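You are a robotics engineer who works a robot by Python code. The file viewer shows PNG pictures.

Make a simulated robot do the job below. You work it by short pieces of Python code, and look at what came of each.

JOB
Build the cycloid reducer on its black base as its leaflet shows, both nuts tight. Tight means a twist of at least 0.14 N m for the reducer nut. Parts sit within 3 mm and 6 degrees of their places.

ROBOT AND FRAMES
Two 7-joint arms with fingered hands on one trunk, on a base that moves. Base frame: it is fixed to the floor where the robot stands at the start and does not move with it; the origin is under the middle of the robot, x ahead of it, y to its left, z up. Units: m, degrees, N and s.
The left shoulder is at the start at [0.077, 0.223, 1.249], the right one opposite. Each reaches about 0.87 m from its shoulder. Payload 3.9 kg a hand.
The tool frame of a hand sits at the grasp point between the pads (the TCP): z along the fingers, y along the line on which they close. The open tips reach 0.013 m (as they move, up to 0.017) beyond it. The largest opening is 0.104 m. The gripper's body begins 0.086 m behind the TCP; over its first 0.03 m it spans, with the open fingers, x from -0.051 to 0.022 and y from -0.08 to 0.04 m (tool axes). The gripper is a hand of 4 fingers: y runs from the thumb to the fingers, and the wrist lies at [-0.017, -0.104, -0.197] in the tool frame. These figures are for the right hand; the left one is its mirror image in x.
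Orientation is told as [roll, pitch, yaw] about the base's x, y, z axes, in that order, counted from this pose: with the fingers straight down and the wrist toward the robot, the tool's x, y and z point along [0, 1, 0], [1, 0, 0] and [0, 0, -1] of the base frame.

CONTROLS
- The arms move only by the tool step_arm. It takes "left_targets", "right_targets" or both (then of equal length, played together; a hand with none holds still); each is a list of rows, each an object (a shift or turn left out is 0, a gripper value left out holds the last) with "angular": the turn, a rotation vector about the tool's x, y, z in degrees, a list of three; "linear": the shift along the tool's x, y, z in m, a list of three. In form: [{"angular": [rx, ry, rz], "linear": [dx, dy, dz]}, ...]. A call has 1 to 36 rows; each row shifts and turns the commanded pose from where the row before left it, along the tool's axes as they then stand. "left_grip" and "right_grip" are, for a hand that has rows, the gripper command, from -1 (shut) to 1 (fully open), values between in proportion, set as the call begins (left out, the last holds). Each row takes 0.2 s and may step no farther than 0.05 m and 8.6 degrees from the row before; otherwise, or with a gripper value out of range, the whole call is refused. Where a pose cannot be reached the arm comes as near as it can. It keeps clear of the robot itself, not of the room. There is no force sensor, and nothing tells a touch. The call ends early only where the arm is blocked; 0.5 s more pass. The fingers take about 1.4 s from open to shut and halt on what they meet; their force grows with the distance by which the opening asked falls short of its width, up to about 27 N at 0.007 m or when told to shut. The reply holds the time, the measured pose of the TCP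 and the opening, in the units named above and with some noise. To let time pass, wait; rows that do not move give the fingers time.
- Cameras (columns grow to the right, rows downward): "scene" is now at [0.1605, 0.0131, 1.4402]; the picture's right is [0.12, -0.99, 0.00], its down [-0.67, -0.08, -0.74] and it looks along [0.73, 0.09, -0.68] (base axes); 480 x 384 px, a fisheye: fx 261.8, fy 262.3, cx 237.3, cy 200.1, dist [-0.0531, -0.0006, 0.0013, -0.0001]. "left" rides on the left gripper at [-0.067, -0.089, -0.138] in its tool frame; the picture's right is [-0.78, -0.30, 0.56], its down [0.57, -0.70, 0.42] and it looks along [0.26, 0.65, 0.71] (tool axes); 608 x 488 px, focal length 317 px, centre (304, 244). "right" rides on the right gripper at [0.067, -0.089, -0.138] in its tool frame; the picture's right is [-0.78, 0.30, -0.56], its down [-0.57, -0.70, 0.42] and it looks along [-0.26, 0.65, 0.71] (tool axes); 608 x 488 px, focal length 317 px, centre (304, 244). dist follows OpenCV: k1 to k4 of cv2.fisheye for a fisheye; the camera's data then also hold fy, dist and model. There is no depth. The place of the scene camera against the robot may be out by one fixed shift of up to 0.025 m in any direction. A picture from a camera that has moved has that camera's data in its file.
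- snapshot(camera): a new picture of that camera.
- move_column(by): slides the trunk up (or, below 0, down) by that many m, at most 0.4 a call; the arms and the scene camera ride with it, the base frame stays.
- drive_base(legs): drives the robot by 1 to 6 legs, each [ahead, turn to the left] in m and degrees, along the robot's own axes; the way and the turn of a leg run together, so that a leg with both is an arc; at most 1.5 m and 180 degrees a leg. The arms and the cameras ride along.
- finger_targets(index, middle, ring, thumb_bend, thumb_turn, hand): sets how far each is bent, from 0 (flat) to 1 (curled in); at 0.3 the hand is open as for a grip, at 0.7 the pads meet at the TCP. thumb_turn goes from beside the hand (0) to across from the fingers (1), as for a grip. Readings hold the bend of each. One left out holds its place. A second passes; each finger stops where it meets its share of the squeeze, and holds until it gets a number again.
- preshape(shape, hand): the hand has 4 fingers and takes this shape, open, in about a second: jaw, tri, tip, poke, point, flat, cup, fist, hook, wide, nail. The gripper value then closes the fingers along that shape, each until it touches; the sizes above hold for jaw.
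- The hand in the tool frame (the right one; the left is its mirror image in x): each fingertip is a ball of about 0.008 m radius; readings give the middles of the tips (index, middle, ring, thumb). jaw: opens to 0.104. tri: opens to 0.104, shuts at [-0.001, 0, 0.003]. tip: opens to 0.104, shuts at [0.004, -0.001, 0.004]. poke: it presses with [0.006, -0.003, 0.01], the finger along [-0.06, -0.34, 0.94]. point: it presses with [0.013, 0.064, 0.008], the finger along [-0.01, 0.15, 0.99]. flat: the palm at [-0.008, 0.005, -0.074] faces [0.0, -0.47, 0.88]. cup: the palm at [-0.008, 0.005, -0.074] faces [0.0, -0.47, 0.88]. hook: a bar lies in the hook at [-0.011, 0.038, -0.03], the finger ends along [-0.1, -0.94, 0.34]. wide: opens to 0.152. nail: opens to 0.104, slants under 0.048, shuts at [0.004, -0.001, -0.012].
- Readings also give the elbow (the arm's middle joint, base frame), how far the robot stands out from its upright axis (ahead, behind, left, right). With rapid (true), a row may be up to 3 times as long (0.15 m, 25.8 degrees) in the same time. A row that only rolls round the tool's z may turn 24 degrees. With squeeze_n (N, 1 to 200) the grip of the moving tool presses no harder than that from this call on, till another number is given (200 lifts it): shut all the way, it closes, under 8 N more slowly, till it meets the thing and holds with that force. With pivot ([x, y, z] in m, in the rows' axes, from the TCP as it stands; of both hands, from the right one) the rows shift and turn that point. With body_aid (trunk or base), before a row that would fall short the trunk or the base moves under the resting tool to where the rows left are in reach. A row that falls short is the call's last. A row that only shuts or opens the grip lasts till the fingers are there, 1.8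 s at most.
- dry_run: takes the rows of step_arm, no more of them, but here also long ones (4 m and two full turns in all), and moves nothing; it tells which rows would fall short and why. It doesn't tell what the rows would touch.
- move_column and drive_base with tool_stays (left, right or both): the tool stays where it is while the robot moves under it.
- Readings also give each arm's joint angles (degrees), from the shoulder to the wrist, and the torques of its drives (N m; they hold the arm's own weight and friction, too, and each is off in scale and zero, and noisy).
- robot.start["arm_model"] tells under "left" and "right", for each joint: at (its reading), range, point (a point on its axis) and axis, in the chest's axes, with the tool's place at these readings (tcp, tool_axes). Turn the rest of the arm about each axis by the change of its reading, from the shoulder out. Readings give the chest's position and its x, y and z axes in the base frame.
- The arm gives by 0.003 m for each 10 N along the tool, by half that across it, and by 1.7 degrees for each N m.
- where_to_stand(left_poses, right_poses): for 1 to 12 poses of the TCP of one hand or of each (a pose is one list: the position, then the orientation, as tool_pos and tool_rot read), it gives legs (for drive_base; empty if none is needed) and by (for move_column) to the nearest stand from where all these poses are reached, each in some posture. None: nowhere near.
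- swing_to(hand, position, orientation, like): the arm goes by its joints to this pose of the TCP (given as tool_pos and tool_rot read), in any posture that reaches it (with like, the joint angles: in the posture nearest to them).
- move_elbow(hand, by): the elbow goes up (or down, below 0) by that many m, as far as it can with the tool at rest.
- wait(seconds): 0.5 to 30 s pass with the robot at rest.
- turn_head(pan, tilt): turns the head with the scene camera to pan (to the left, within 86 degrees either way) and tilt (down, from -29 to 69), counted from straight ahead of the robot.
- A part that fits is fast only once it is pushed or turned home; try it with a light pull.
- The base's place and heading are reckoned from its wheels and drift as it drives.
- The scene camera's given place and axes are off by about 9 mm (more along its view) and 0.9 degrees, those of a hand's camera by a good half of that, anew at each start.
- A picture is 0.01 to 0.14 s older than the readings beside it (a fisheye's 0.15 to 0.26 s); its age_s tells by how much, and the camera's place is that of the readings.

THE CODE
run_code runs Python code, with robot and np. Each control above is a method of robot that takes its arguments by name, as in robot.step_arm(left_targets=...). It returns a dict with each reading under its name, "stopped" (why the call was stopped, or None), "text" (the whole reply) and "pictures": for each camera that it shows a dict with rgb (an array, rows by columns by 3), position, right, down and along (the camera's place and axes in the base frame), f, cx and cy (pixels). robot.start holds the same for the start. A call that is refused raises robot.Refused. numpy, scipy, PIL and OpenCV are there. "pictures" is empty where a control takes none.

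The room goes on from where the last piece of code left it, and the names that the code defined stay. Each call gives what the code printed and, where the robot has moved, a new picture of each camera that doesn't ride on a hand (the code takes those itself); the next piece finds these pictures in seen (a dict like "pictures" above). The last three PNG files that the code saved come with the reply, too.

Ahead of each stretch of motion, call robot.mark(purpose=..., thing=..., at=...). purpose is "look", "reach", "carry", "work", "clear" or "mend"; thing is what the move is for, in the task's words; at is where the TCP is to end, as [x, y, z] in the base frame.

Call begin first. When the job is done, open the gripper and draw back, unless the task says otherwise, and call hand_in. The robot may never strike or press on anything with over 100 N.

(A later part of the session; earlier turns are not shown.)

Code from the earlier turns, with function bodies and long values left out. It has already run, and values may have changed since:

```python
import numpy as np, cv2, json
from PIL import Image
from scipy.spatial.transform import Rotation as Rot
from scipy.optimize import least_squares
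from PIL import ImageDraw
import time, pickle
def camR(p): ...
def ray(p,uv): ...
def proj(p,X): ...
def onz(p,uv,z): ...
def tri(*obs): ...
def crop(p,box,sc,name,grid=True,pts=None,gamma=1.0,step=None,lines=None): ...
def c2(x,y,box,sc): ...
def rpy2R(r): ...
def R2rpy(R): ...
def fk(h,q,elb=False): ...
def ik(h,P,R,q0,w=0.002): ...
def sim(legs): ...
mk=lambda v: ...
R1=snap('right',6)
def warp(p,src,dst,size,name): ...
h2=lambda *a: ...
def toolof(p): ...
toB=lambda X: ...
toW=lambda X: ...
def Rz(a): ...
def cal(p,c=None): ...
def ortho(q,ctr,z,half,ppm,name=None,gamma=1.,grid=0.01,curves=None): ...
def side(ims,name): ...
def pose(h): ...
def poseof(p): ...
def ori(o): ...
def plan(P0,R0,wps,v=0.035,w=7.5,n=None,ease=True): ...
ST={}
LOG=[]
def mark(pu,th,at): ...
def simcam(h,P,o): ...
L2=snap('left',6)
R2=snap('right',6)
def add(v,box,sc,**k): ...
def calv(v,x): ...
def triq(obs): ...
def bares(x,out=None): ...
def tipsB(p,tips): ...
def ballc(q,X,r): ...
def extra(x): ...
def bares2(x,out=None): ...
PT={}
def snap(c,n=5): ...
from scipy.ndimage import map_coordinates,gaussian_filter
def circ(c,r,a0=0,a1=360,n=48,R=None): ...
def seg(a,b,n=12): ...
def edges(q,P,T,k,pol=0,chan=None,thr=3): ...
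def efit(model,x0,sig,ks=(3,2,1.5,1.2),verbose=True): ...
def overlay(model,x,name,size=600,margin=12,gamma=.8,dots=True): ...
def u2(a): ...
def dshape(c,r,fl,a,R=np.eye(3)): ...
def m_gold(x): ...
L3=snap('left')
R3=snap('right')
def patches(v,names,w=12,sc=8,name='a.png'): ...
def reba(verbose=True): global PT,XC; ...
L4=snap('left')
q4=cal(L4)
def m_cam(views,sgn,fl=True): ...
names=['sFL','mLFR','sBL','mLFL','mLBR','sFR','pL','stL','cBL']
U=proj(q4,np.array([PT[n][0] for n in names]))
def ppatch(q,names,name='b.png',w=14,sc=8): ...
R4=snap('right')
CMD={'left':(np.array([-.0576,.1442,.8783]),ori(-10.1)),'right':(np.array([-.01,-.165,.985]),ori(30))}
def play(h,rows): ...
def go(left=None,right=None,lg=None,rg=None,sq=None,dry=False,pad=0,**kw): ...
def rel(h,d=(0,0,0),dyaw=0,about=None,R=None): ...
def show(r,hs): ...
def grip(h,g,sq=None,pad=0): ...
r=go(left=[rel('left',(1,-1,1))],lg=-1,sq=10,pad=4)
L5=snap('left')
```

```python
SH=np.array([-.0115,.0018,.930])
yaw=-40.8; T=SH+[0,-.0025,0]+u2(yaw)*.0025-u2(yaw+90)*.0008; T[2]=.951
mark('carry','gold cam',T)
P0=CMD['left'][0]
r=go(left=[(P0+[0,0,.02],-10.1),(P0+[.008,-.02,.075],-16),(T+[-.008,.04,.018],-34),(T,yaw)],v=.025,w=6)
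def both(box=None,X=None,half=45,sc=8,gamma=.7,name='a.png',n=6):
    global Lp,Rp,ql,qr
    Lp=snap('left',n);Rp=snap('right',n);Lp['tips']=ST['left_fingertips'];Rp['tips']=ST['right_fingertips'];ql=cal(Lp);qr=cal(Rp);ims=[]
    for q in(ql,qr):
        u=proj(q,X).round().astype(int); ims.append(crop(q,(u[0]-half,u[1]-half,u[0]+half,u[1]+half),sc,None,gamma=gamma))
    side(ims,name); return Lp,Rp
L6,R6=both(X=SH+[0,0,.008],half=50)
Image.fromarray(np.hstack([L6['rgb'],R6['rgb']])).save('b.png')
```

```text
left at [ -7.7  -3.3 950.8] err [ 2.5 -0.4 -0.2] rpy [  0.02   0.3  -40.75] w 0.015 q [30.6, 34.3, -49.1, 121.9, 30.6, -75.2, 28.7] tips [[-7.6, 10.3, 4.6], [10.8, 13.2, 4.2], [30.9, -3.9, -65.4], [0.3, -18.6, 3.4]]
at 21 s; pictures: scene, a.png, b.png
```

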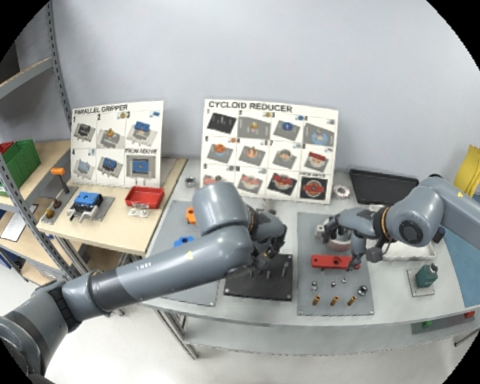

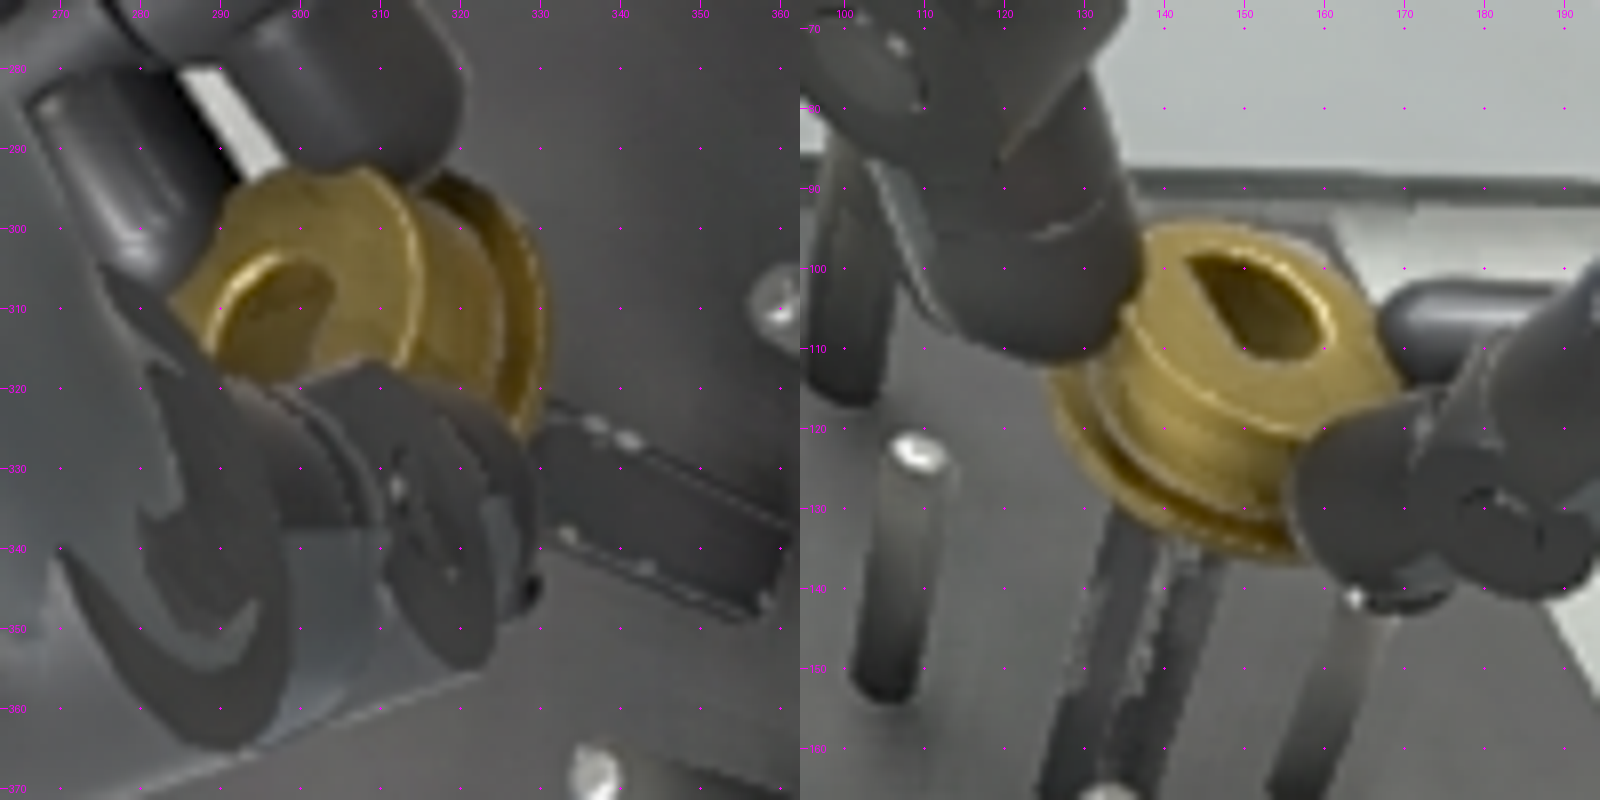

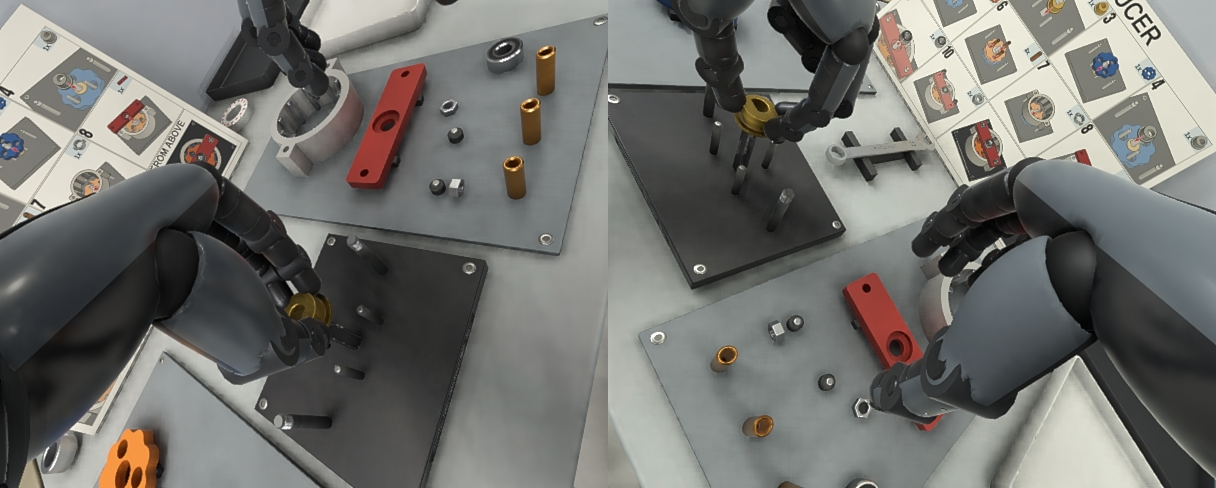

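```python
def pert(q,d,about=None):
    """shift (mm) and turn (deg) a calibrated view about the assembly"""
    c=np.array([-.0115,.0018,.9]) if about is None else about
    D=Rot.from_rotvec(np.radians(d[3:6])).as_matrix(); o=dict(q); o['position']=c+D@(q['position']-c)+np.array(d[:3])/1000
    for k in('right','down','along'):o[k]=D@q[k]
    return o
def cylsil(q,c,r,z0,z1,n=8,R=None):
    c=np.array([c[0],c[1],0.]); d=q['position']-c; D=np.hypot(d[0],d[1]); az=np.degrees(np.arctan2(d[1],d[0])); h=np.degrees(np.arccos(r/D))
    a=c+u2(az+h)*r;b=c+u2(az-h)*r
    return [seg(a+[0,0,z0],a+[0,0,z1],n),seg(b+[0,0,z1],b+[0,0,z0],n)],az
GN=['cx','cy','yaw','a','b','zt','th','sa','sb','sr','sz','Rp','rp','Rs','rs','zs','rtop','mLy','mRy','mz','mx0','mx1','mt']
G=dict(zip(GN,[-11.5,1.7,-.3,65.5,78.7,874.7,11,57,71.8,4.3,875.3,22.4,3,56.8,4,930,3.3,98,-93,866.5,-110,218,3]))
GS=dict(zip(GN,[1,1,.5,2,2,1,2,1,1,1,1,.5,.5,1,.5,1,.5,3,3,1,3,3,1]))
def Bp(x,y,z,G=G): return np.r_[np.array([G['cx'],G['cy']])+(Rz(G['yaw'])@[x,y,0])[:2],z]/1000
def basecurves(q,G=G,parts='plate screws pins studs studtop'):
    out=[];cam=q['position']; a,b=G['a'],G['b']
    if 'plate' in parts:
        C=[(a,b),(-a,b),(-a,-b),(a,-b)]
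        for i in range(4):
            p0,p1=C[i],C[(i+1)%4]; A=Bp(*p0,G['zt'],G);B=Bp(*p1,G['zt'],G); t=B-A; nrm=np.array([t[1],-t[0],0])
            if nrm@(cam-A)<0: out.append((q,seg(A,B,24),{'pol':-1,'thr':6}))
            elif nrm@(cam-A)/np.linalg.norm(nrm)>0.03: out.append((q,seg(Bp(*p0,G['zt']-G['th'],G),Bp(*p1,G['zt']-G['th'],G),24),{'pol':-1,'thr':6}))
    if 'screws' in parts:
        for sx in(1,-1):
            for sy in(1,-1): out.append((q,circ(Bp(sx*G['sa'],sy*G['sb'],G['sz'],G),G['sr']/1000,n=14),{'pol':1,'thr':6}))
    if 'pins' in parts:
        for an in(0,120,240):
            c=Bp(*(u2(an)[:2]*G['Rp']),G['zt'],G); L,az=cylsil(q,c,G['rp']/1000,c[2],.905)
            out+=[(q,l,{'thr':2.5}) for l in L]+[(q,circ(c,G['rp']/1000,az-70,az+70,6),{'pol':-1})]
    for sy in(1,-1):
        c=Bp(0,sy*G['Rs'],G['zt'],G); L,az=cylsil(q,c,G['rs']/1000,c[2],.920,10)
        if 'studs' in parts: out+=[(q,l,{'thr':2.5}) for l in L]+[(q,circ(c,G['rs']/1000,az-70,az+70,6),{'pol':-1})]
    return out
Qs=[cal(p) for p in (R6,L2,L3,L4,L6,R1)]
def m_base(x):
    g=dict(zip(GN,x[:len(GN)])); out=[]
    for i,q in enumerate(Qs):
        out+=basecurves(pert(q,x[len(GN)+6*i:len(GN)+6*i+6]),g)
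    return out
x0=np.r_[[G[k] for k in GN],np.zeros(6*len(Qs))]; sg=np.r_[[GS[k] for k in GN],np.tile([.7,.7,.7,.15,.15,.15],len(Qs))]
x0[len(GN)+18:len(GN)+21]=[0,1.3,0]
t0=time.time();xb=efit(m_base,x0,sg,ks=(3,2,1.3),verbose=False);print(time.time()-t0)
print(dict(zip(GN,xb.round(2))));print(xb[len(GN):].reshape(-1,6).round(2))
g=dict(zip(GN,xb))
def showfit(M,name,sc=4,box=None,k=1.3,gamma=.7):
    q=M[0][0]; U=np.vstack([proj(q,c[0]) for _,c,o in M])
    if box is None: box=tuple(np.r_[np.maximum(U.min(0)-8,0),np.minimum(U.max(0)+8,[608,488])].astype(int))
    im=crop(q,box,sc,None,gamma=gamma);d=ImageDraw.Draw(im);res=[]
    for _,c,o in M:
        e=edges(q,*c,k,**o);u=proj(q,c[0]);rr=np.sum((u-e[0])*e[1],1)
        for a,ok,r_ in zip(u,e[2],rr):
            X=(a[0]-box[0]+.5)*sc;Y=(a[1]-box[1]+.5)*sc;d.ellipse([X-1,Y-1,X+1,Y+1],fill=(0,255,0) if ok and abs(r_)<.5 else (255,0,0))
    if name: im.save(name)
    return im
showfit(basecurves(pert(Qs[0],xb[len(GN):][:6]),g),'a.png',5);showfit(basecurves(pert(Qs[4],xb[len(GN):][24:30]),g),'b.png',4);
```

```text
Traceback (most recent call last):
  File "code26", line 43, in <module>
    t0=time.time();xb=efit(m_base,x0,sg,ks=(3,2,1.3),verbose=False);print(time.time()-t0)
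                      ~~~~^^^^^^^^^^^^^^^^^^^^^^^^^^^^^^^^^^^^^^^^^
  File "code16", line 45, in efit
    s=least_squares(g,x,x_scale=np.minimum(sig,1)); x=s.x
  File "code16", line 44, in g
    r=f(x); return np.r_[np.sign(r)*np.sqrt(2*np.log1p(r**2/2)),(x-x0)/sig]
  File "code16", line 41, in f
    r=[np.sum((proj(q,c[0])-e[0])*e[1],1)[e[2]]/.25 for (q,c,o),e in zip(model(x),E)]
               ~~~~~~~~~~~~^~~~~
ValueError: operands could not be broadcast together with shapes (24,2) (14,2)
at 21 s; pictures: none, as the robot has not moved
```

```python
def basecurves(q,G=G,parts='plate screws pins studs'):
    out=[];cam=q['position']; a,b=G['a'],G['b']
    if 'plate' in parts:
        C=[(a,b),(-a,b),(-a,-b),(a,-b)]
        for i in range(4):
            p0,p1=C[i],C[(i+1)%4]; A=Bp(*p0,G['zt'],G);B=Bp(*p1,G['zt'],G); t=B-A; nrm=np.array([t[1],-t[0],0]); s=nrm@(cam-A)/np.linalg.norm(nrm)
            out.append((q,seg(A,B,24),{'pol':-1,'thr':6 if s<-.003 else 1e9}))
            out.append((q,seg(A-[0,0,G['th']/1000],B-[0,0,G['th']/1000],24),{'pol':-1,'thr':6 if s>.003 else 1e9}))
    if 'screws' in parts:
        for sx in(1,-1):
            for sy in(1,-1): out.append((q,circ(Bp(sx*G['sa'],sy*G['sb'],G['sz'],G),G['sr']/1000,n=14),{'pol':1,'thr':6}))
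    if 'pins' in parts:
        for an in(0,120,240):
            c=Bp(*(u2(an)[:2]*G['Rp']),G['zt'],G); L,az=cylsil(q,c,G['rp']/1000,c[2],.905)
            out+=[(q,l,{'thr':2.5}) for l in L]+[(q,circ(c,G['rp']/1000,az-70,az+70,6),{'pol':-1})]
    for sy in(1,-1):
        c=Bp(0,sy*G['Rs'],G['zt'],G); L,az=cylsil(q,c,G['rs']/1000,c[2],.920,10)
        if 'studs' in parts: out+=[(q,l,{'thr':2.5}) for l in L]+[(q,circ(c,G['rs']/1000,az-70,az+70,6),{'pol':-1})]
    return out
def camR(p):
    M=np.array([p['right'],p['down'],p['along']]).T
    return M@(1.5*np.eye(3)-.5*M.T@M)
t0=time.time();xb=efit(m_base,x0,sg,ks=(3,2,1.3),verbose=False);print(time.time()-t0)
print(dict(zip(GN,xb.round(2).tolist())));print(xb[len(GN):].reshape(-1,6).round(2))
g=dict(zip(GN,xb))
def showfit(M,name,sc=4,box=None,k=1.3,gamma=.7):
    M=[m for m in M if m[2].get('thr',0)<1e8]
    q=M[0][0]; U=np.vstack([proj(q,c[0]) for _,c,o in M])
    if box is None: box=tuple(np.r_[np.maximum(U.min(0)-8,0),np.minimum(U.max(0)+8,[608,488])].astype(int))
    im=crop(q,box,sc,None,gamma=gamma);d=ImageDraw.Draw(im);res=[]
    for _,c,o in M:
        e=edges(q,*c,k,**o);u=proj(q,c[0]);rr=np.sum((u-e[0])*e[1],1)
        for a,ok,r_ in zip(u,e[2],rr):
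            X=(a[0]-box[0]+.5)*sc;Y=(a[1]-box[1]+.5)*sc;d.ellipse([X-1,Y-1,X+1,Y+1],fill=(0,255,0) if ok and abs(r_)<.5 else (255,0,0))
    if name: im.save(name)
    return im
showfit(basecurves(pert(Qs[0],xb[len(GN):][:6]),g),'a.png',5);showfit(basecurves(pert(Qs[4],xb[len(GN):][24:30]),g),'b.png',4);
```

```text
230.56655168533325
{'cx': -10.54, 'cy': 1.52, 'yaw': -0.55, 'a': 64.8, 'b': 79.71, 'zt': 875.0, 'th': 13.57, 'sa': 57.27, 'sb': 72.07, 'sr': 3.99, 'sz': 875.87, 'Rp': 22.54, 'rp': 2.93, 'Rs': 57.03, 'rs': 3.73, 'zs': 930.0, 'rtop': 3.3, 'mLy': 98.0, 'mRy': -93.0, 'mz': 866.5, 'mx0': -110.0, 'mx1': 218.0, 'mt': 3.0}
[[ 0.96 -0.06 -1.03 -0.1  -0.26 -0.05]
 [-0.21  0.45  0.97 -0.06 -0.15  0.03]
 [-0.5   0.24  0.18  0.05 -0.31  0.07]
 [ 0.13  1.03  0.57 -0.01 -0.33 -0.01]
 [-1.19 -0.37 -0.45  0.07 -0.11 -0.14]
 [ 0.33  0.1  -0.69 -0.08  0.22  0.12]]
at 21 s; pictures: a.png, b.png
```

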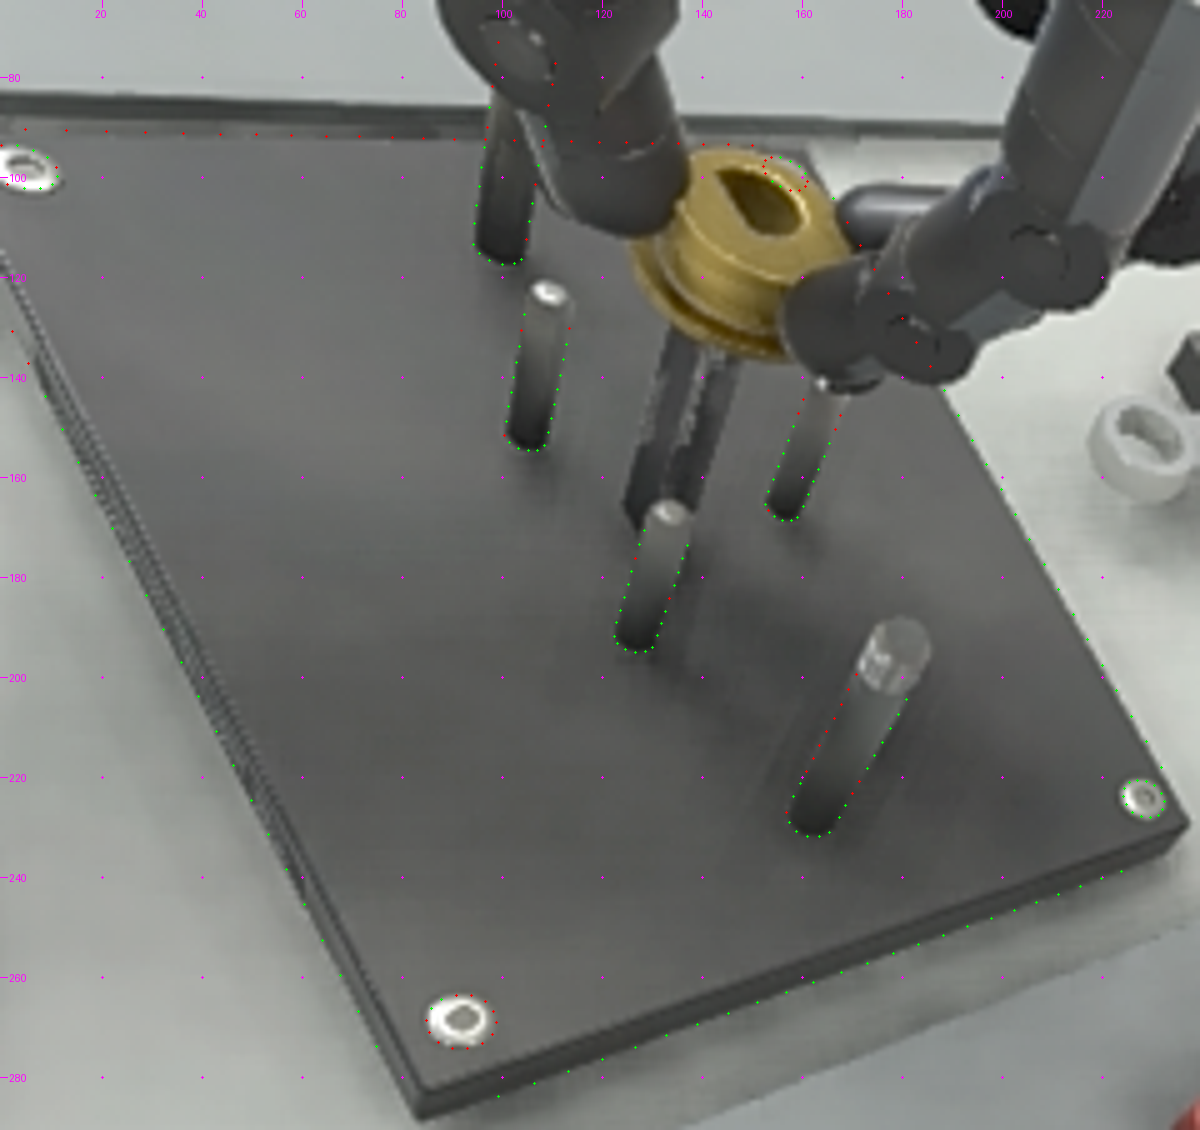

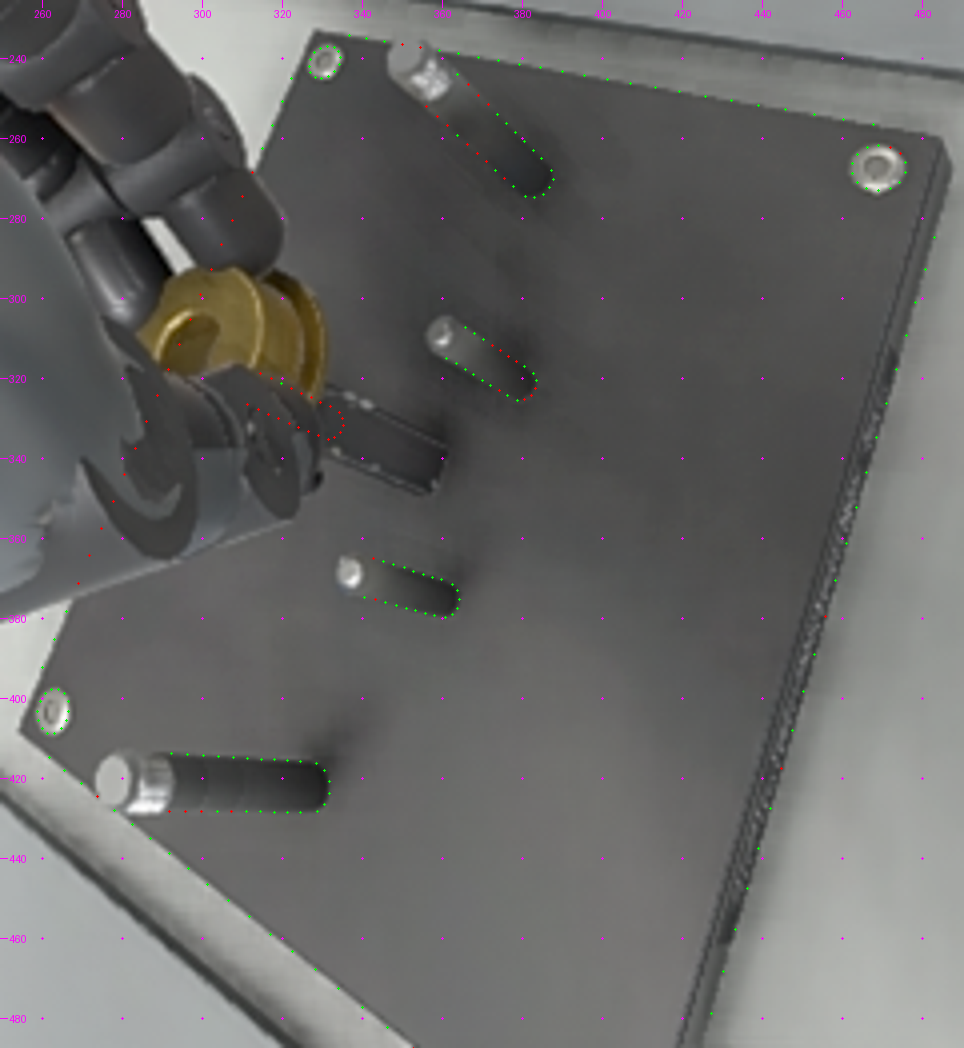

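```python
q=pert(Qs[0],xb[len(GN):][:6]);M=basecurves(q,g)
for i,(qq,c,o) in enumerate(M[:8]):
    if o['thr']<1e8:
        u=proj(q,c[0]);e=edges(q,*c,1.3,**o);j=8
        s=np.arange(-5,5.1,.5);xy=u[j]+e[1][j]*s[:,None]
        print(i,u[j],e[1][j],e[0][j],e[2][j],map_coordinates(q['rgb'].mean(2),[xy[:,1],xy[:,0]],order=1).round())
```

```text
0 [108.213   92.6837] [-0.0213  0.9998] [108.2385  91.4889] False [35. 38. 43. 47. 48. 50. 51. 52. 54. 55. 56. 58. 58. 60. 63. 65. 67. 70. 78. 85. 91.]
3 [ 22.0492 170.176 ] [ 0.8911 -0.4537] [ 21.8658 170.2693] True [118. 115. 113. 112. 111. 110. 109. 110. 108.  98.  83.  81.  79.  72.  64.  63.  67.  65.  57.  56.  73.]
5 [150.9783 265.0929] [-0.34   -0.9404] [150.9633 265.0515] True [75. 74. 73. 72. 71. 70. 69. 70. 70. 63. 53. 42. 35. 33. 34. 34. 35. 34. 33. 33. 41.]
6 [208.3167 177.3483] [-0.8666  0.499 ] [208.146  177.4466] True [159. 159. 159. 160. 162. 163. 166. 166. 165. 152. 123.  91.  72.  62.  66.  69.  70.  71.  71.  71.  71.]
at 21 s; pictures: none, as the robot has not moved
```

```python
G.update(g)
def Rt(rx,ry): return Rot.from_rotvec(np.radians([rx,ry,0])).as_matrix()
def locate(p,parts='plate screws pins studs',d0=np.zeros(6),ks=(3.5,2,1.3),extra=None,verbose=True):
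    q=cal(p); M=[m for m in basecurves(pert(q,d0),G,parts) if m[2].get('thr',0)<1e8]+(extra(pert(q,d0)) if extra else [])
    d=np.array(d0,float); sig=np.array([1,1,1,.2,.2,.2]); P=np.vstack([c[0] for _,c,o in M])
    for k in ks:
        qq=pert(q,d); E=[edges(qq,*c,k,**o) for _,c,o in M]; e0,e1,ok=[np.concatenate([e[i] for e in E]) for i in range(3)]
        def f(d):
            r=np.sum((proj(pert(q,d),P)-e0)*e1,1)[ok]/(.25*max(1,k/1.5)); return np.r_[np.sign(r)*np.sqrt(2*np.log1p(r**2/2)),d/sig]
        d=least_squares(f,d).x
    r=np.sum((proj(pert(q,d),P)-e0)*e1,1)[ok]
    if verbose: print(p['cam'],'view shift',d.round(2),'n',ok.sum(),'inl',(abs(r)<.4).sum(),'med',np.median(abs(r)).round(2))
    o=pert(q,d);o['d']=d; return o
ql=locate(L6);qr=locate(R6)
SH=Bp(0,0,930)
def camgeo(x,sgn,H=12.):
    c=x[:3]/1000;R=Rt(x[4],x[5]);a=x[3]; hub=c-R@u2(a-90)*sgn*.0025; dn=-R[:,2]/1000
    return c,R,a,hub,dn
def m_held(views,sgn,pl={'pol':-1,'chan':(1,1,0)}):
    def m(x):
        c,R,a,hub,dn=camgeo(x,sgn);out=[]
        for q,spec in views:
            for kind,a0,a1,o in spec:
                n=max(4,int(abs(a1-a0)/7))
                if kind=='hole': out.append((q,circ(c+dn*.4,x[6]/1000,a0,a1,n,R),o))
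                if kind=='flat':
                    h=np.degrees(np.arccos(x[7]/x[6]));A=c+dn*.2+R@u2(a-h)*x[6]/1000;B=c+dn*.2+R@u2(a+h)*x[6]/1000;out.append((q,seg(A+(B-A)*a0,A+(B-A)*a1,10),o))
                if kind=='top': out.append((q,circ(hub+dn*.3,x[8]/1000,a0,a1,n,R),o))
                if kind=='fl0': out.append((q,circ(hub+dn*(x[10]-x[11]),x[9]/1000,a0,a1,n,R),o))
                if kind=='fl1': out.append((q,circ(hub+dn*x[10],x[9]/1000,a0,a1,n,R),o))
                if kind=='foot': out.append((q,circ(hub+dn*(x[10]-x[11]),x[8]/1000,a0,a1,n,R),o))
        return out
    return m
X=triq([(ql,(296,311.5)),(qr,(151.3,105))]);print(X,proj(ql,X),proj(qr,X))
side([ortho(ql,X[:2],X[2],.025,14,gamma=.7),ortho(qr,X[:2],X[2],.025,14,gamma=.7)],'a.png')
```

```text
left view shift [-1.2  -0.37 -0.45  0.07 -0.13 -0.14] n 207 inl 162 med 0.17
right view shift [ 0.96 -0.05 -1.07 -0.09 -0.29 -0.05] n 215 inl 172 med 0.21
[-0.0097  0.0001  0.951 ] [296.6566 311.6824] [152.22   104.3715]
at 21 s; pictures: a.png
```

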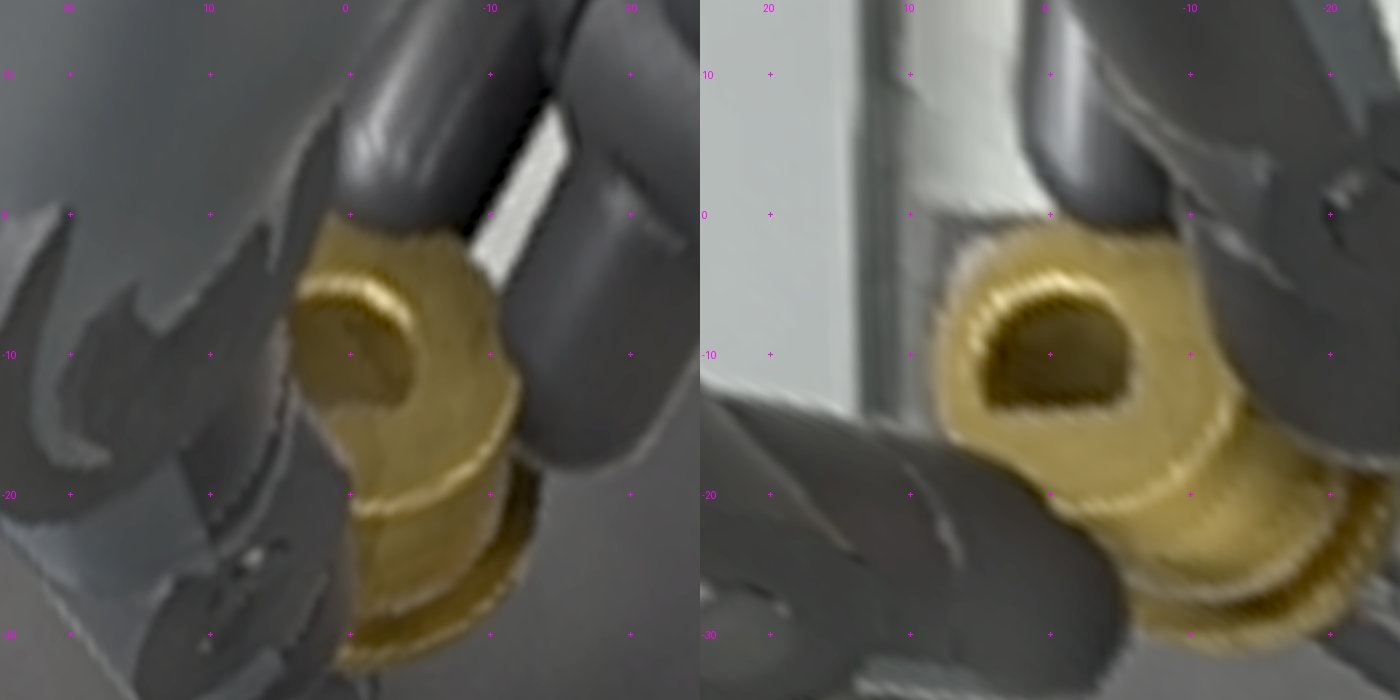

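```python
HO={'pol':-1,'chan':(1,1,0)};GO={'pol':1,'chan':(1,0,-1)}
views=[(ql,[('hole',-110,30,HO),('flat',.5,.95,HO),('fl1',190,275,GO),('top',305,325,GO)]),
       (qr,[('hole',-125,125,HO),('flat',.05,.95,HO),('top',20,135,GO),('fl1',165,255,GO)])]
m=m_held(views,1)
x=efit(m,[-9.7,0.1,951,181,0,0,5.8,3.7,11,14,12,2],[2,2,2,6,5,5,.2,.2,.15,.15,.5,.01],ks=(2,1.5,1.2))
side([showfit([k for k in m(x) if k[0] is q],None,12,box=b) for q,b in((ql,(275,280,340,345)),(qr,(118,82,183,147)))],'a.png')
c,R,a,hub,dn=camgeo(x,1); print('hole top',c*1000,'bottom',(c+dn*x[10])*1000,'shaft',SH*1000)
# shaft model from the earlier unobstructed views
qa=locate(R2);qb=locate(L2);qc=locate(L4,d0=[0,1,.5,0,-.3,0])
def shaftlines(z0,z1,fl=4.,r=6.,a=179.45):
    c=Bp(0,0,0);h=np.degrees(np.arccos(fl/r));out=[]
    for z in(z0,z1): out.append(np.vstack([circ(c+[0,0,z],r/1000,a+h,a+360-h,30)[0],[c+[0,0,z]+u2(a+h)*r/1000]]))
    return out
ims=[]
for q in(qa,qb,qc,ql):
    u=proj(q,Bp(0,0,905)).astype(int);ims.append(crop(q,(u[0]-25,u[1]-40,u[0]+25,u[1]+50),9,None,gamma=.6,lines=[proj(q,l) for l in shaftlines(.875,.927)]))
side(ims,'b.png')
```

```text
fit [ -9.68   1.01 949.93 184.44   0.94   4.44   5.56   3.5   10.91  13.78  12.57   2.  ] sd [0.07 0.08 0.09 1.29 0.55 0.63 0.05 0.11 0.07 0.09 0.15 0.01] n 119 med 0.16
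hole top [ -9.684    1.0069 949.9285] bottom [-10.658    1.2135 937.3956] shaft [-10.5363   1.5152 930.    ]
right view shift [ 0.79 -0.05 -0.96  0.06 -0.37  0.  ] n 238 inl 204 med 0.17
left view shift [-0.22  0.46  0.98 -0.06 -0.16  0.03] n 261 inl 238 med 0.14
left view shift [ 0.14  1.02  0.55 -0.01 -0.35 -0.01] n 179 inl 150 med 0.14
at 21 s; pictures: a.png, b.png
```

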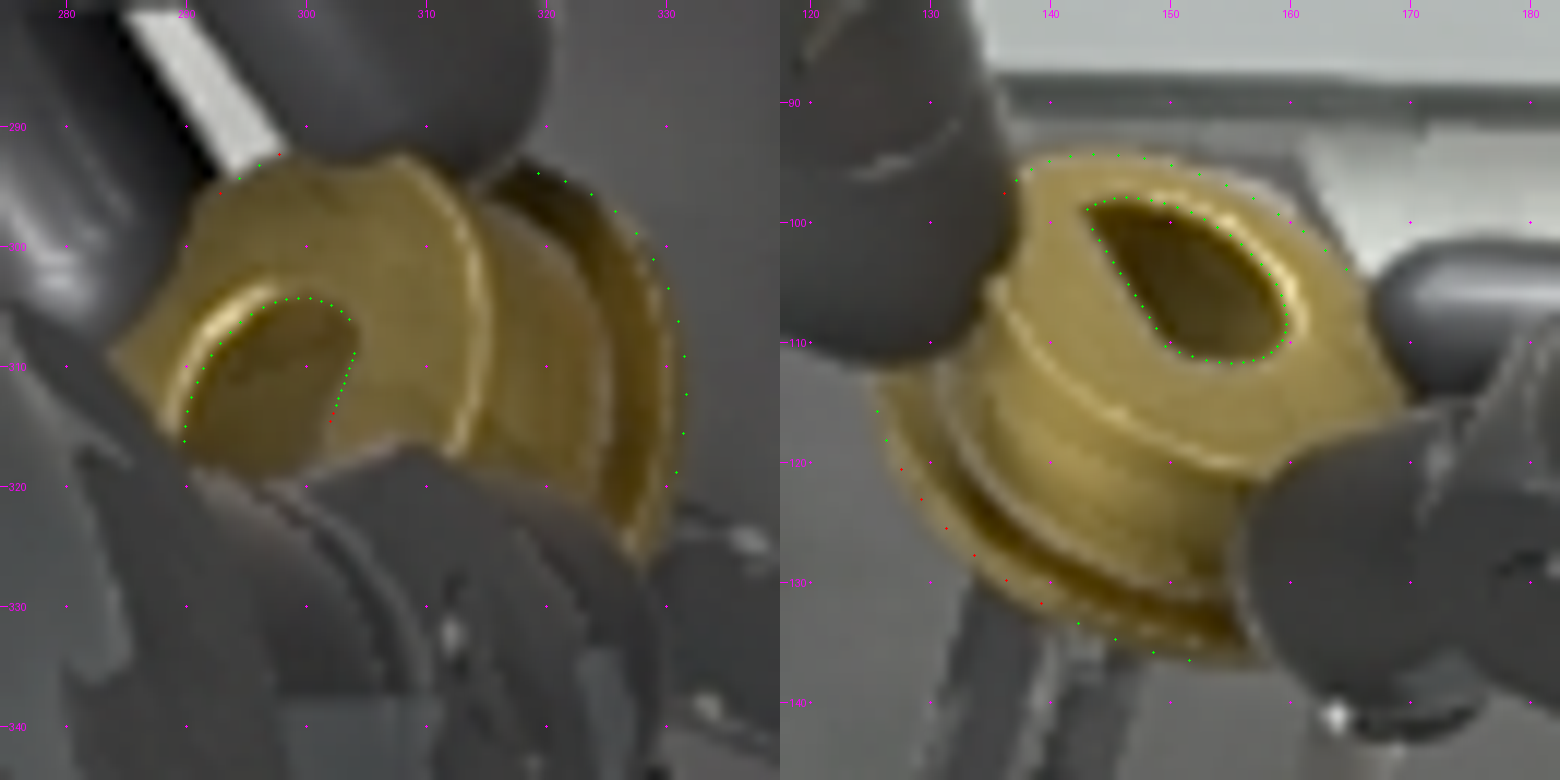

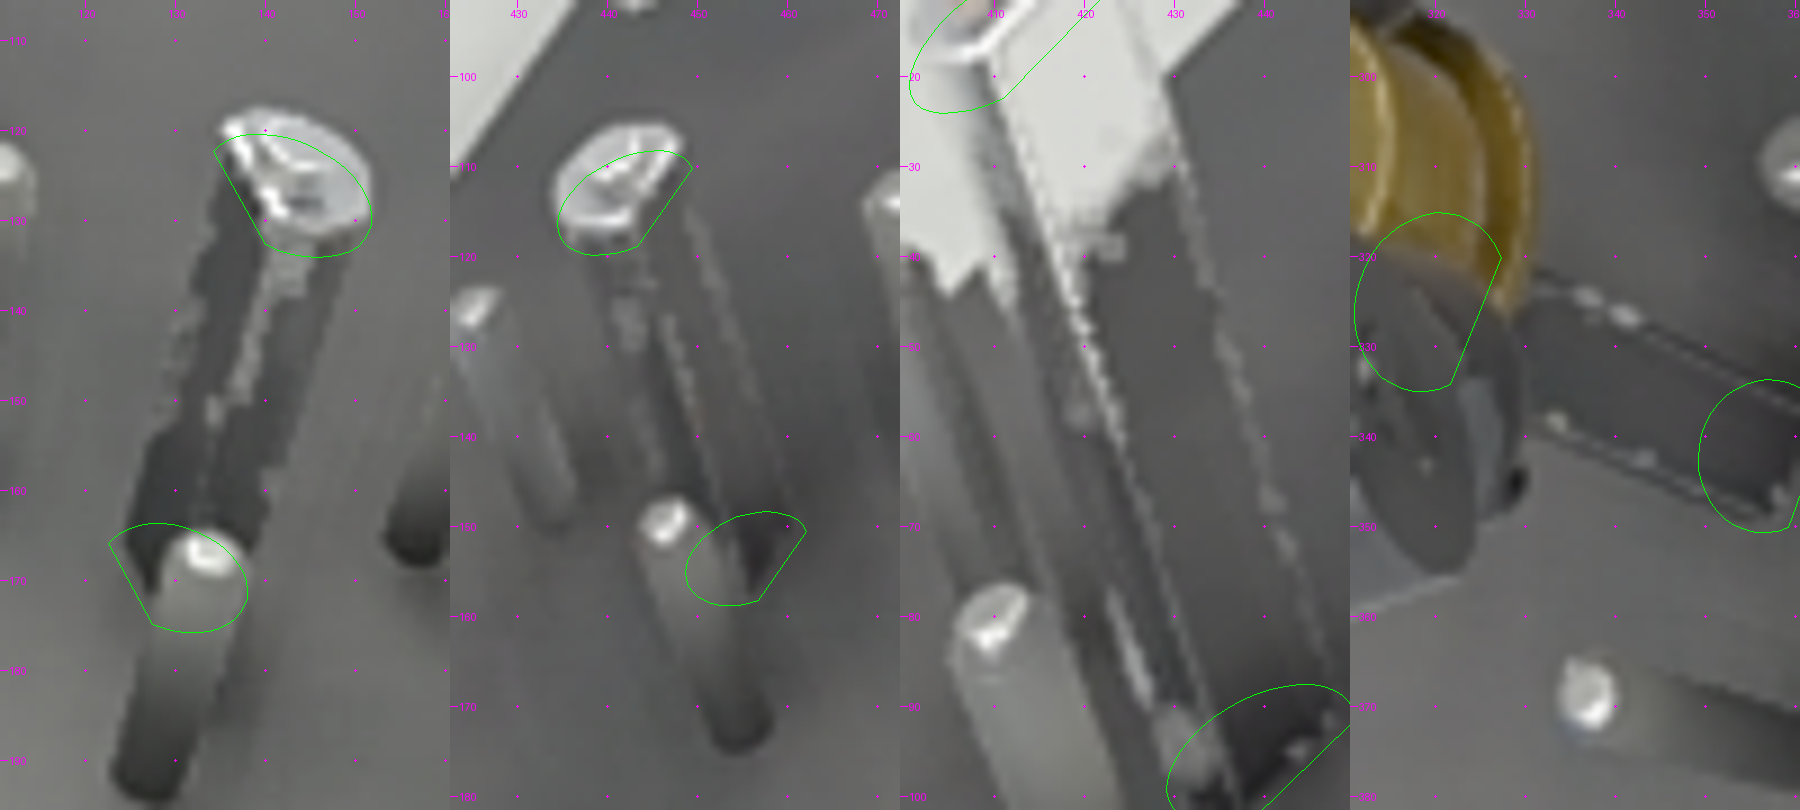

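```python
q3=locate(L3,d0=[-.5,.2,.2,0,-.3,0]);q4=qc
def m_shaft(x):
    c=np.array([x[0],x[1],x[2]])/1000
    return [(q,k,{'pol':1}) for q in(qa,qb) for k in dshape(c,x[3]/1000,x[4]/1000,x[5])]
xs=efit(m_shaft,[-10.5,1.5,929.7,5.7,3.3,179.5],[1,1,2,.5,.5,5],ks=(2,1.3))
ims=[showfit([k for k in m_shaft(xs) if k[0] is q],None,14,box=b) for q,b in((qa,(128,110,160,142)),(qb,(425,95,457,127)))]
side(ims,'b.png')
E={}
v0=[(q3,[('hole',-90,150,HO),('flat',.05,.95,HO),('top',-80,90,E),('fl1',100,260,{'pol':-1}),('foot',130,240,{'pol':-1})]),
    (q4,[('hole',-90,100,HO),('flat',.05,.95,HO),('top',-50,120,{'pol':-1}),('fl1',140,280,{'pol':-1})])]
m=m_held(v0,1)
x=efit(m,[-54.6,147.3,879,210.5,0,0,5.7,3.5,11,14,12.5,2],[2,2,2,6,.01,.01,.2,.2,.3,.3,1,1],ks=(2,1.5,1.2))
side([showfit([k for k in m(x) if k[0] is q],None,12,box=b) for q,b in((q3,(358,222,423,287)),(q4,(275,275,340,340)))],'a.png')
```

```text
left view shift [-0.48  0.23  0.16  0.05 -0.34  0.07] n 158 inl 133 med 0.14
fit [-10.83   1.38 930.11   5.75   3.74 180.1 ] sd [0.08 0.05 0.06 0.04 0.09 1.15] n 80 med 0.13
fit [-55.64 147.68 879.01 215.21   0.     0.     5.7    3.56  10.97  13.69  10.51  -0.71] sd [0.08 0.03 0.11 0.96 0.01 0.01 0.03 0.06 0.04 0.09 0.19 0.23] n 167 med 0.11
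at 21 s; pictures: b.png, a.png
```

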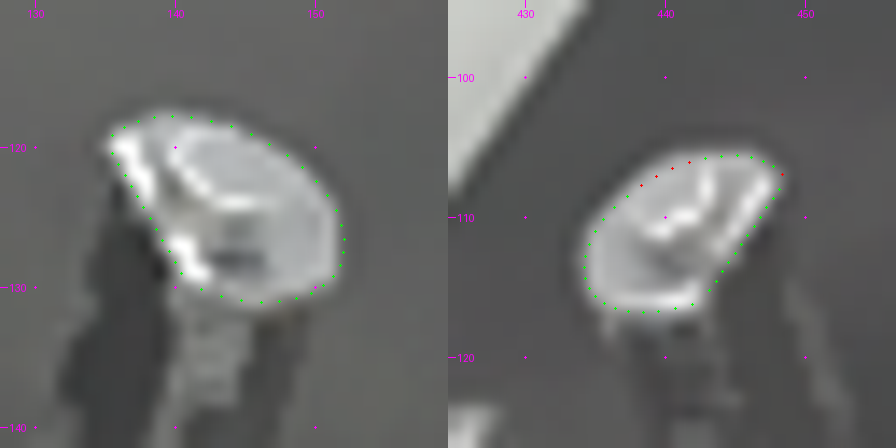

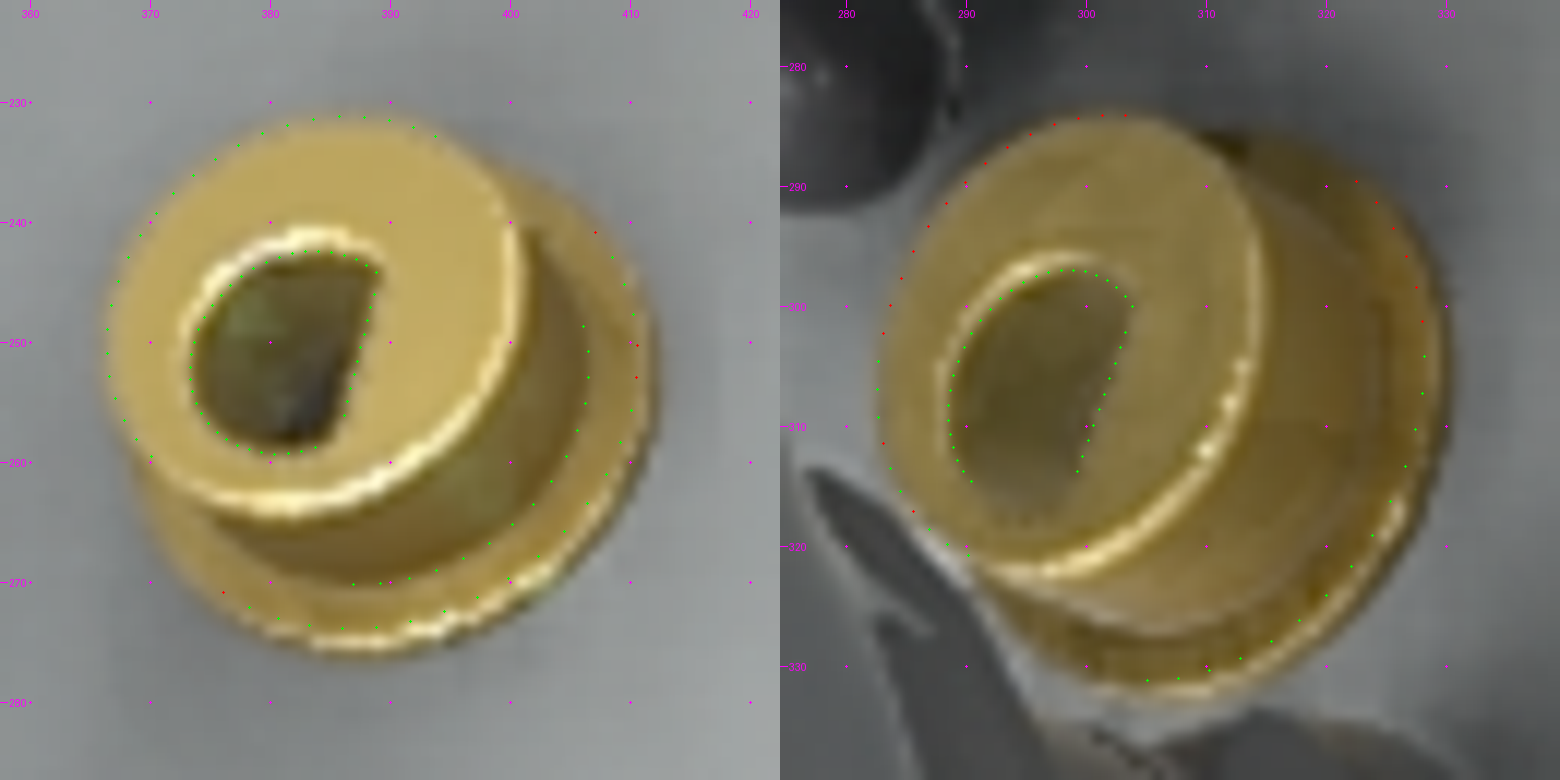

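```python
v0=[(q3,[('hole',-90,150,HO),('flat',.05,.95,HO),('top',-80,90,GO),('fl1',100,260,GO),('foot',130,240,{'pol':-1})]),
    (q4,[('hole',-90,100,HO),('flat',.05,.95,HO),('top',-50,120,GO),('fl1',140,280,GO)])]
x=efit(m_held(v0,1),[-55.6,147.7,879,215,0,0,5.7,3.5,11,14,12.7,1.5],[2,2,2,6,.01,.01,.2,.2,.3,.3,1,1],ks=(2,1.5,1.2));xlev=x.copy()
FO={'pol':1,'chan':(1,1,1)}
views=[(ql,[('hole',-110,30,HO),('flat',.5,.95,HO),('fl1',190,275,GO),('top',305,325,GO),('foot',195,265,FO)]),
       (qr,[('hole',-125,125,HO),('flat',.05,.95,HO),('top',20,135,GO),('fl1',165,255,GO),('foot',185,255,FO)])]
m=m_held(views,1)
for st in ([0,0],[0,4],[-3,3]):
    x=efit(m,np.r_[-9.7,0.8,950,182,st,xlev[6:]],[2,2,2,6,5,5,.1,.1,.05,.05,.1,.1],ks=(2.5,2,1.5,1.2))
side([showfit([k for k in m(x) if k[0] is q],None,12,box=b) for q,b in((ql,(275,280,340,345)),(qr,(118,82,183,147)))],'a.png')
c,R,a,hub,dn=camgeo(x,1); print('hole top',c*1000,'bottom',(c+dn*x[10])*1000,'shaft',SH*1000)
```

```text
fit [-55.7  147.72 879.03 215.56   0.     0.     5.71   3.54  10.99  14.16  12.1    0.94] sd [0.08 0.03 0.1  0.96 0.01 0.01 0.03 0.06 0.04 0.07 0.16 0.2 ] n 186 med 0.1
fit [ -9.63   1.12 949.8  184.87   0.71   3.89   5.61   3.46  10.95  14.11  12.1    1.02] sd [0.07 0.07 0.08 1.17 0.43 0.53 0.04 0.08 0.04 0.04 0.07 0.08] n 139 med 0.19
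fit [ -9.63   1.12 949.8  184.9    0.73   3.95   5.61   3.46  10.95  14.11  12.1    1.02] sd [0.07 0.07 0.08 1.17 0.43 0.53 0.04 0.08 0.04 0.04 0.07 0.08] n 139 med 0.2
fit [ -9.63   1.12 949.79 184.88   0.66   3.92   5.61   3.46  10.95  14.11  12.1    1.02] sd [0.07 0.07 0.08 1.17 0.43 0.53 0.04 0.08 0.04 0.04 0.07 0.08] n 139 med 0.19
hole top [ -9.6307   1.1203 949.7935] bottom [-10.4583   1.2602 937.7216] shaft [-10.5363   1.5152 930.    ]
at 21 s; pictures: a.png
```

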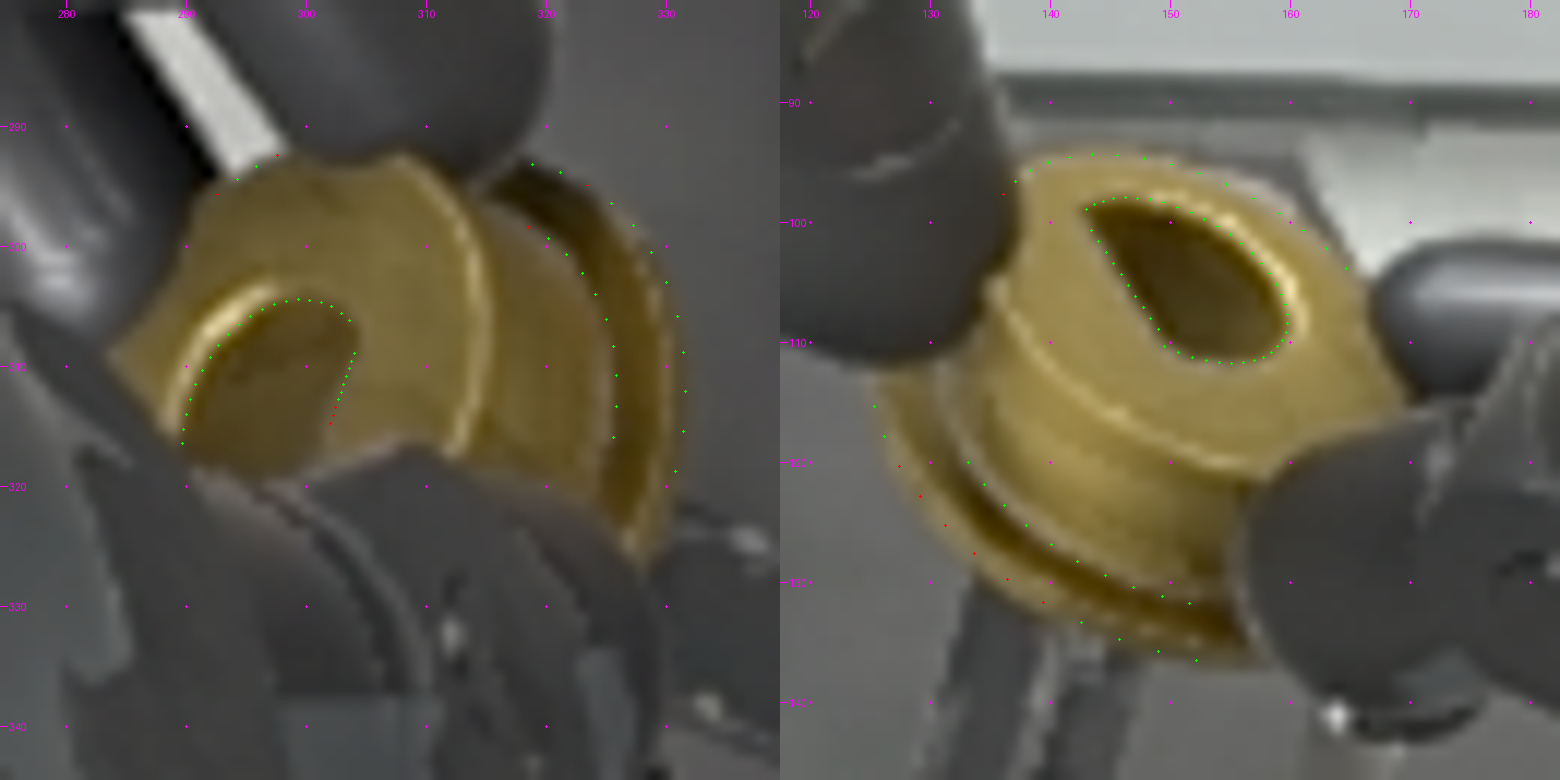

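```python
SH=np.array([-.0107,.00145,.9301]); AZ=179.7
def align(h,c,Rp,tgt,Rt_=np.eye(3)):
    D=Rt_@Rp.T; P,R0=CMD[h]; Pa=pose(h)[0]
    return (P+(np.asarray(tgt)+D@(Pa-c)-Pa),D@R0)
bot=c+dn*x[10]
w=align('left',bot,R@Rz(a),SH+[0,0,.002],Rz(AZ))
mark('carry','gold cam',w[0])
r=go(left=[w],n=3)
L7,R7=both(X=SH+[0,0,.005],half=50,name=None or 'b.png')
ql=locate(L7,d0=ql['d']);qr=locate(R7,d0=qr['d'])
def heldfit(x0,sgn=1,name='a.png',specs=None):
    views=[(ql,specs[0]),(qr,specs[1])]; m=m_held(views,sgn)
    x=efit(m,np.r_[x0,xlev[6:]],[2,2,2,4,3,3,.1,.1,.05,.05,.1,.1],ks=(2.5,2,1.5,1.2))
    c,R,a,hub,dn=camgeo(x,sgn); ims=[]
    for q in (ql,qr):
        u=proj(q,hub+dn*6).astype(int); ims.append(showfit([k for k in m(x) if k[0] is q],None,12,box=(u[0]-33,u[1]-33,u[0]+33,u[1]+33)))
    side(ims,name); print('top',c*1000,'bottom',(c+dn*x[10])*1000,'shaft',SH*1000); return x
sp=[views[0][1],views[1][1]]
x=heldfit([-10.7,1.45,944.2,180,0,0],specs=sp)
```

```text
left at [-10.3  -3.  945.7] err [ 1.3 -0.3  0.1] rpy [  1.83  -3.13 -46.1 ] w 0.0145 q [28.5, 36.6, -49.6, 123.2, 30.2, -69.1, 23.4] tips [[-8.1, 12.7, 4.0], [10.8, 13.2, 4.2], [30.9, -3.9, -65.4], [-0.1, -18.2, 2.4]]
Traceback (most recent call last):
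  File "code33", line 11, in <module>
    ql=locate(L7,d0=ql['d']);qr=locate(R7,d0=qr['d'])
                    ~~^^^^^
KeyError: 'd'
at 22 s; pictures: scene, b.png
```

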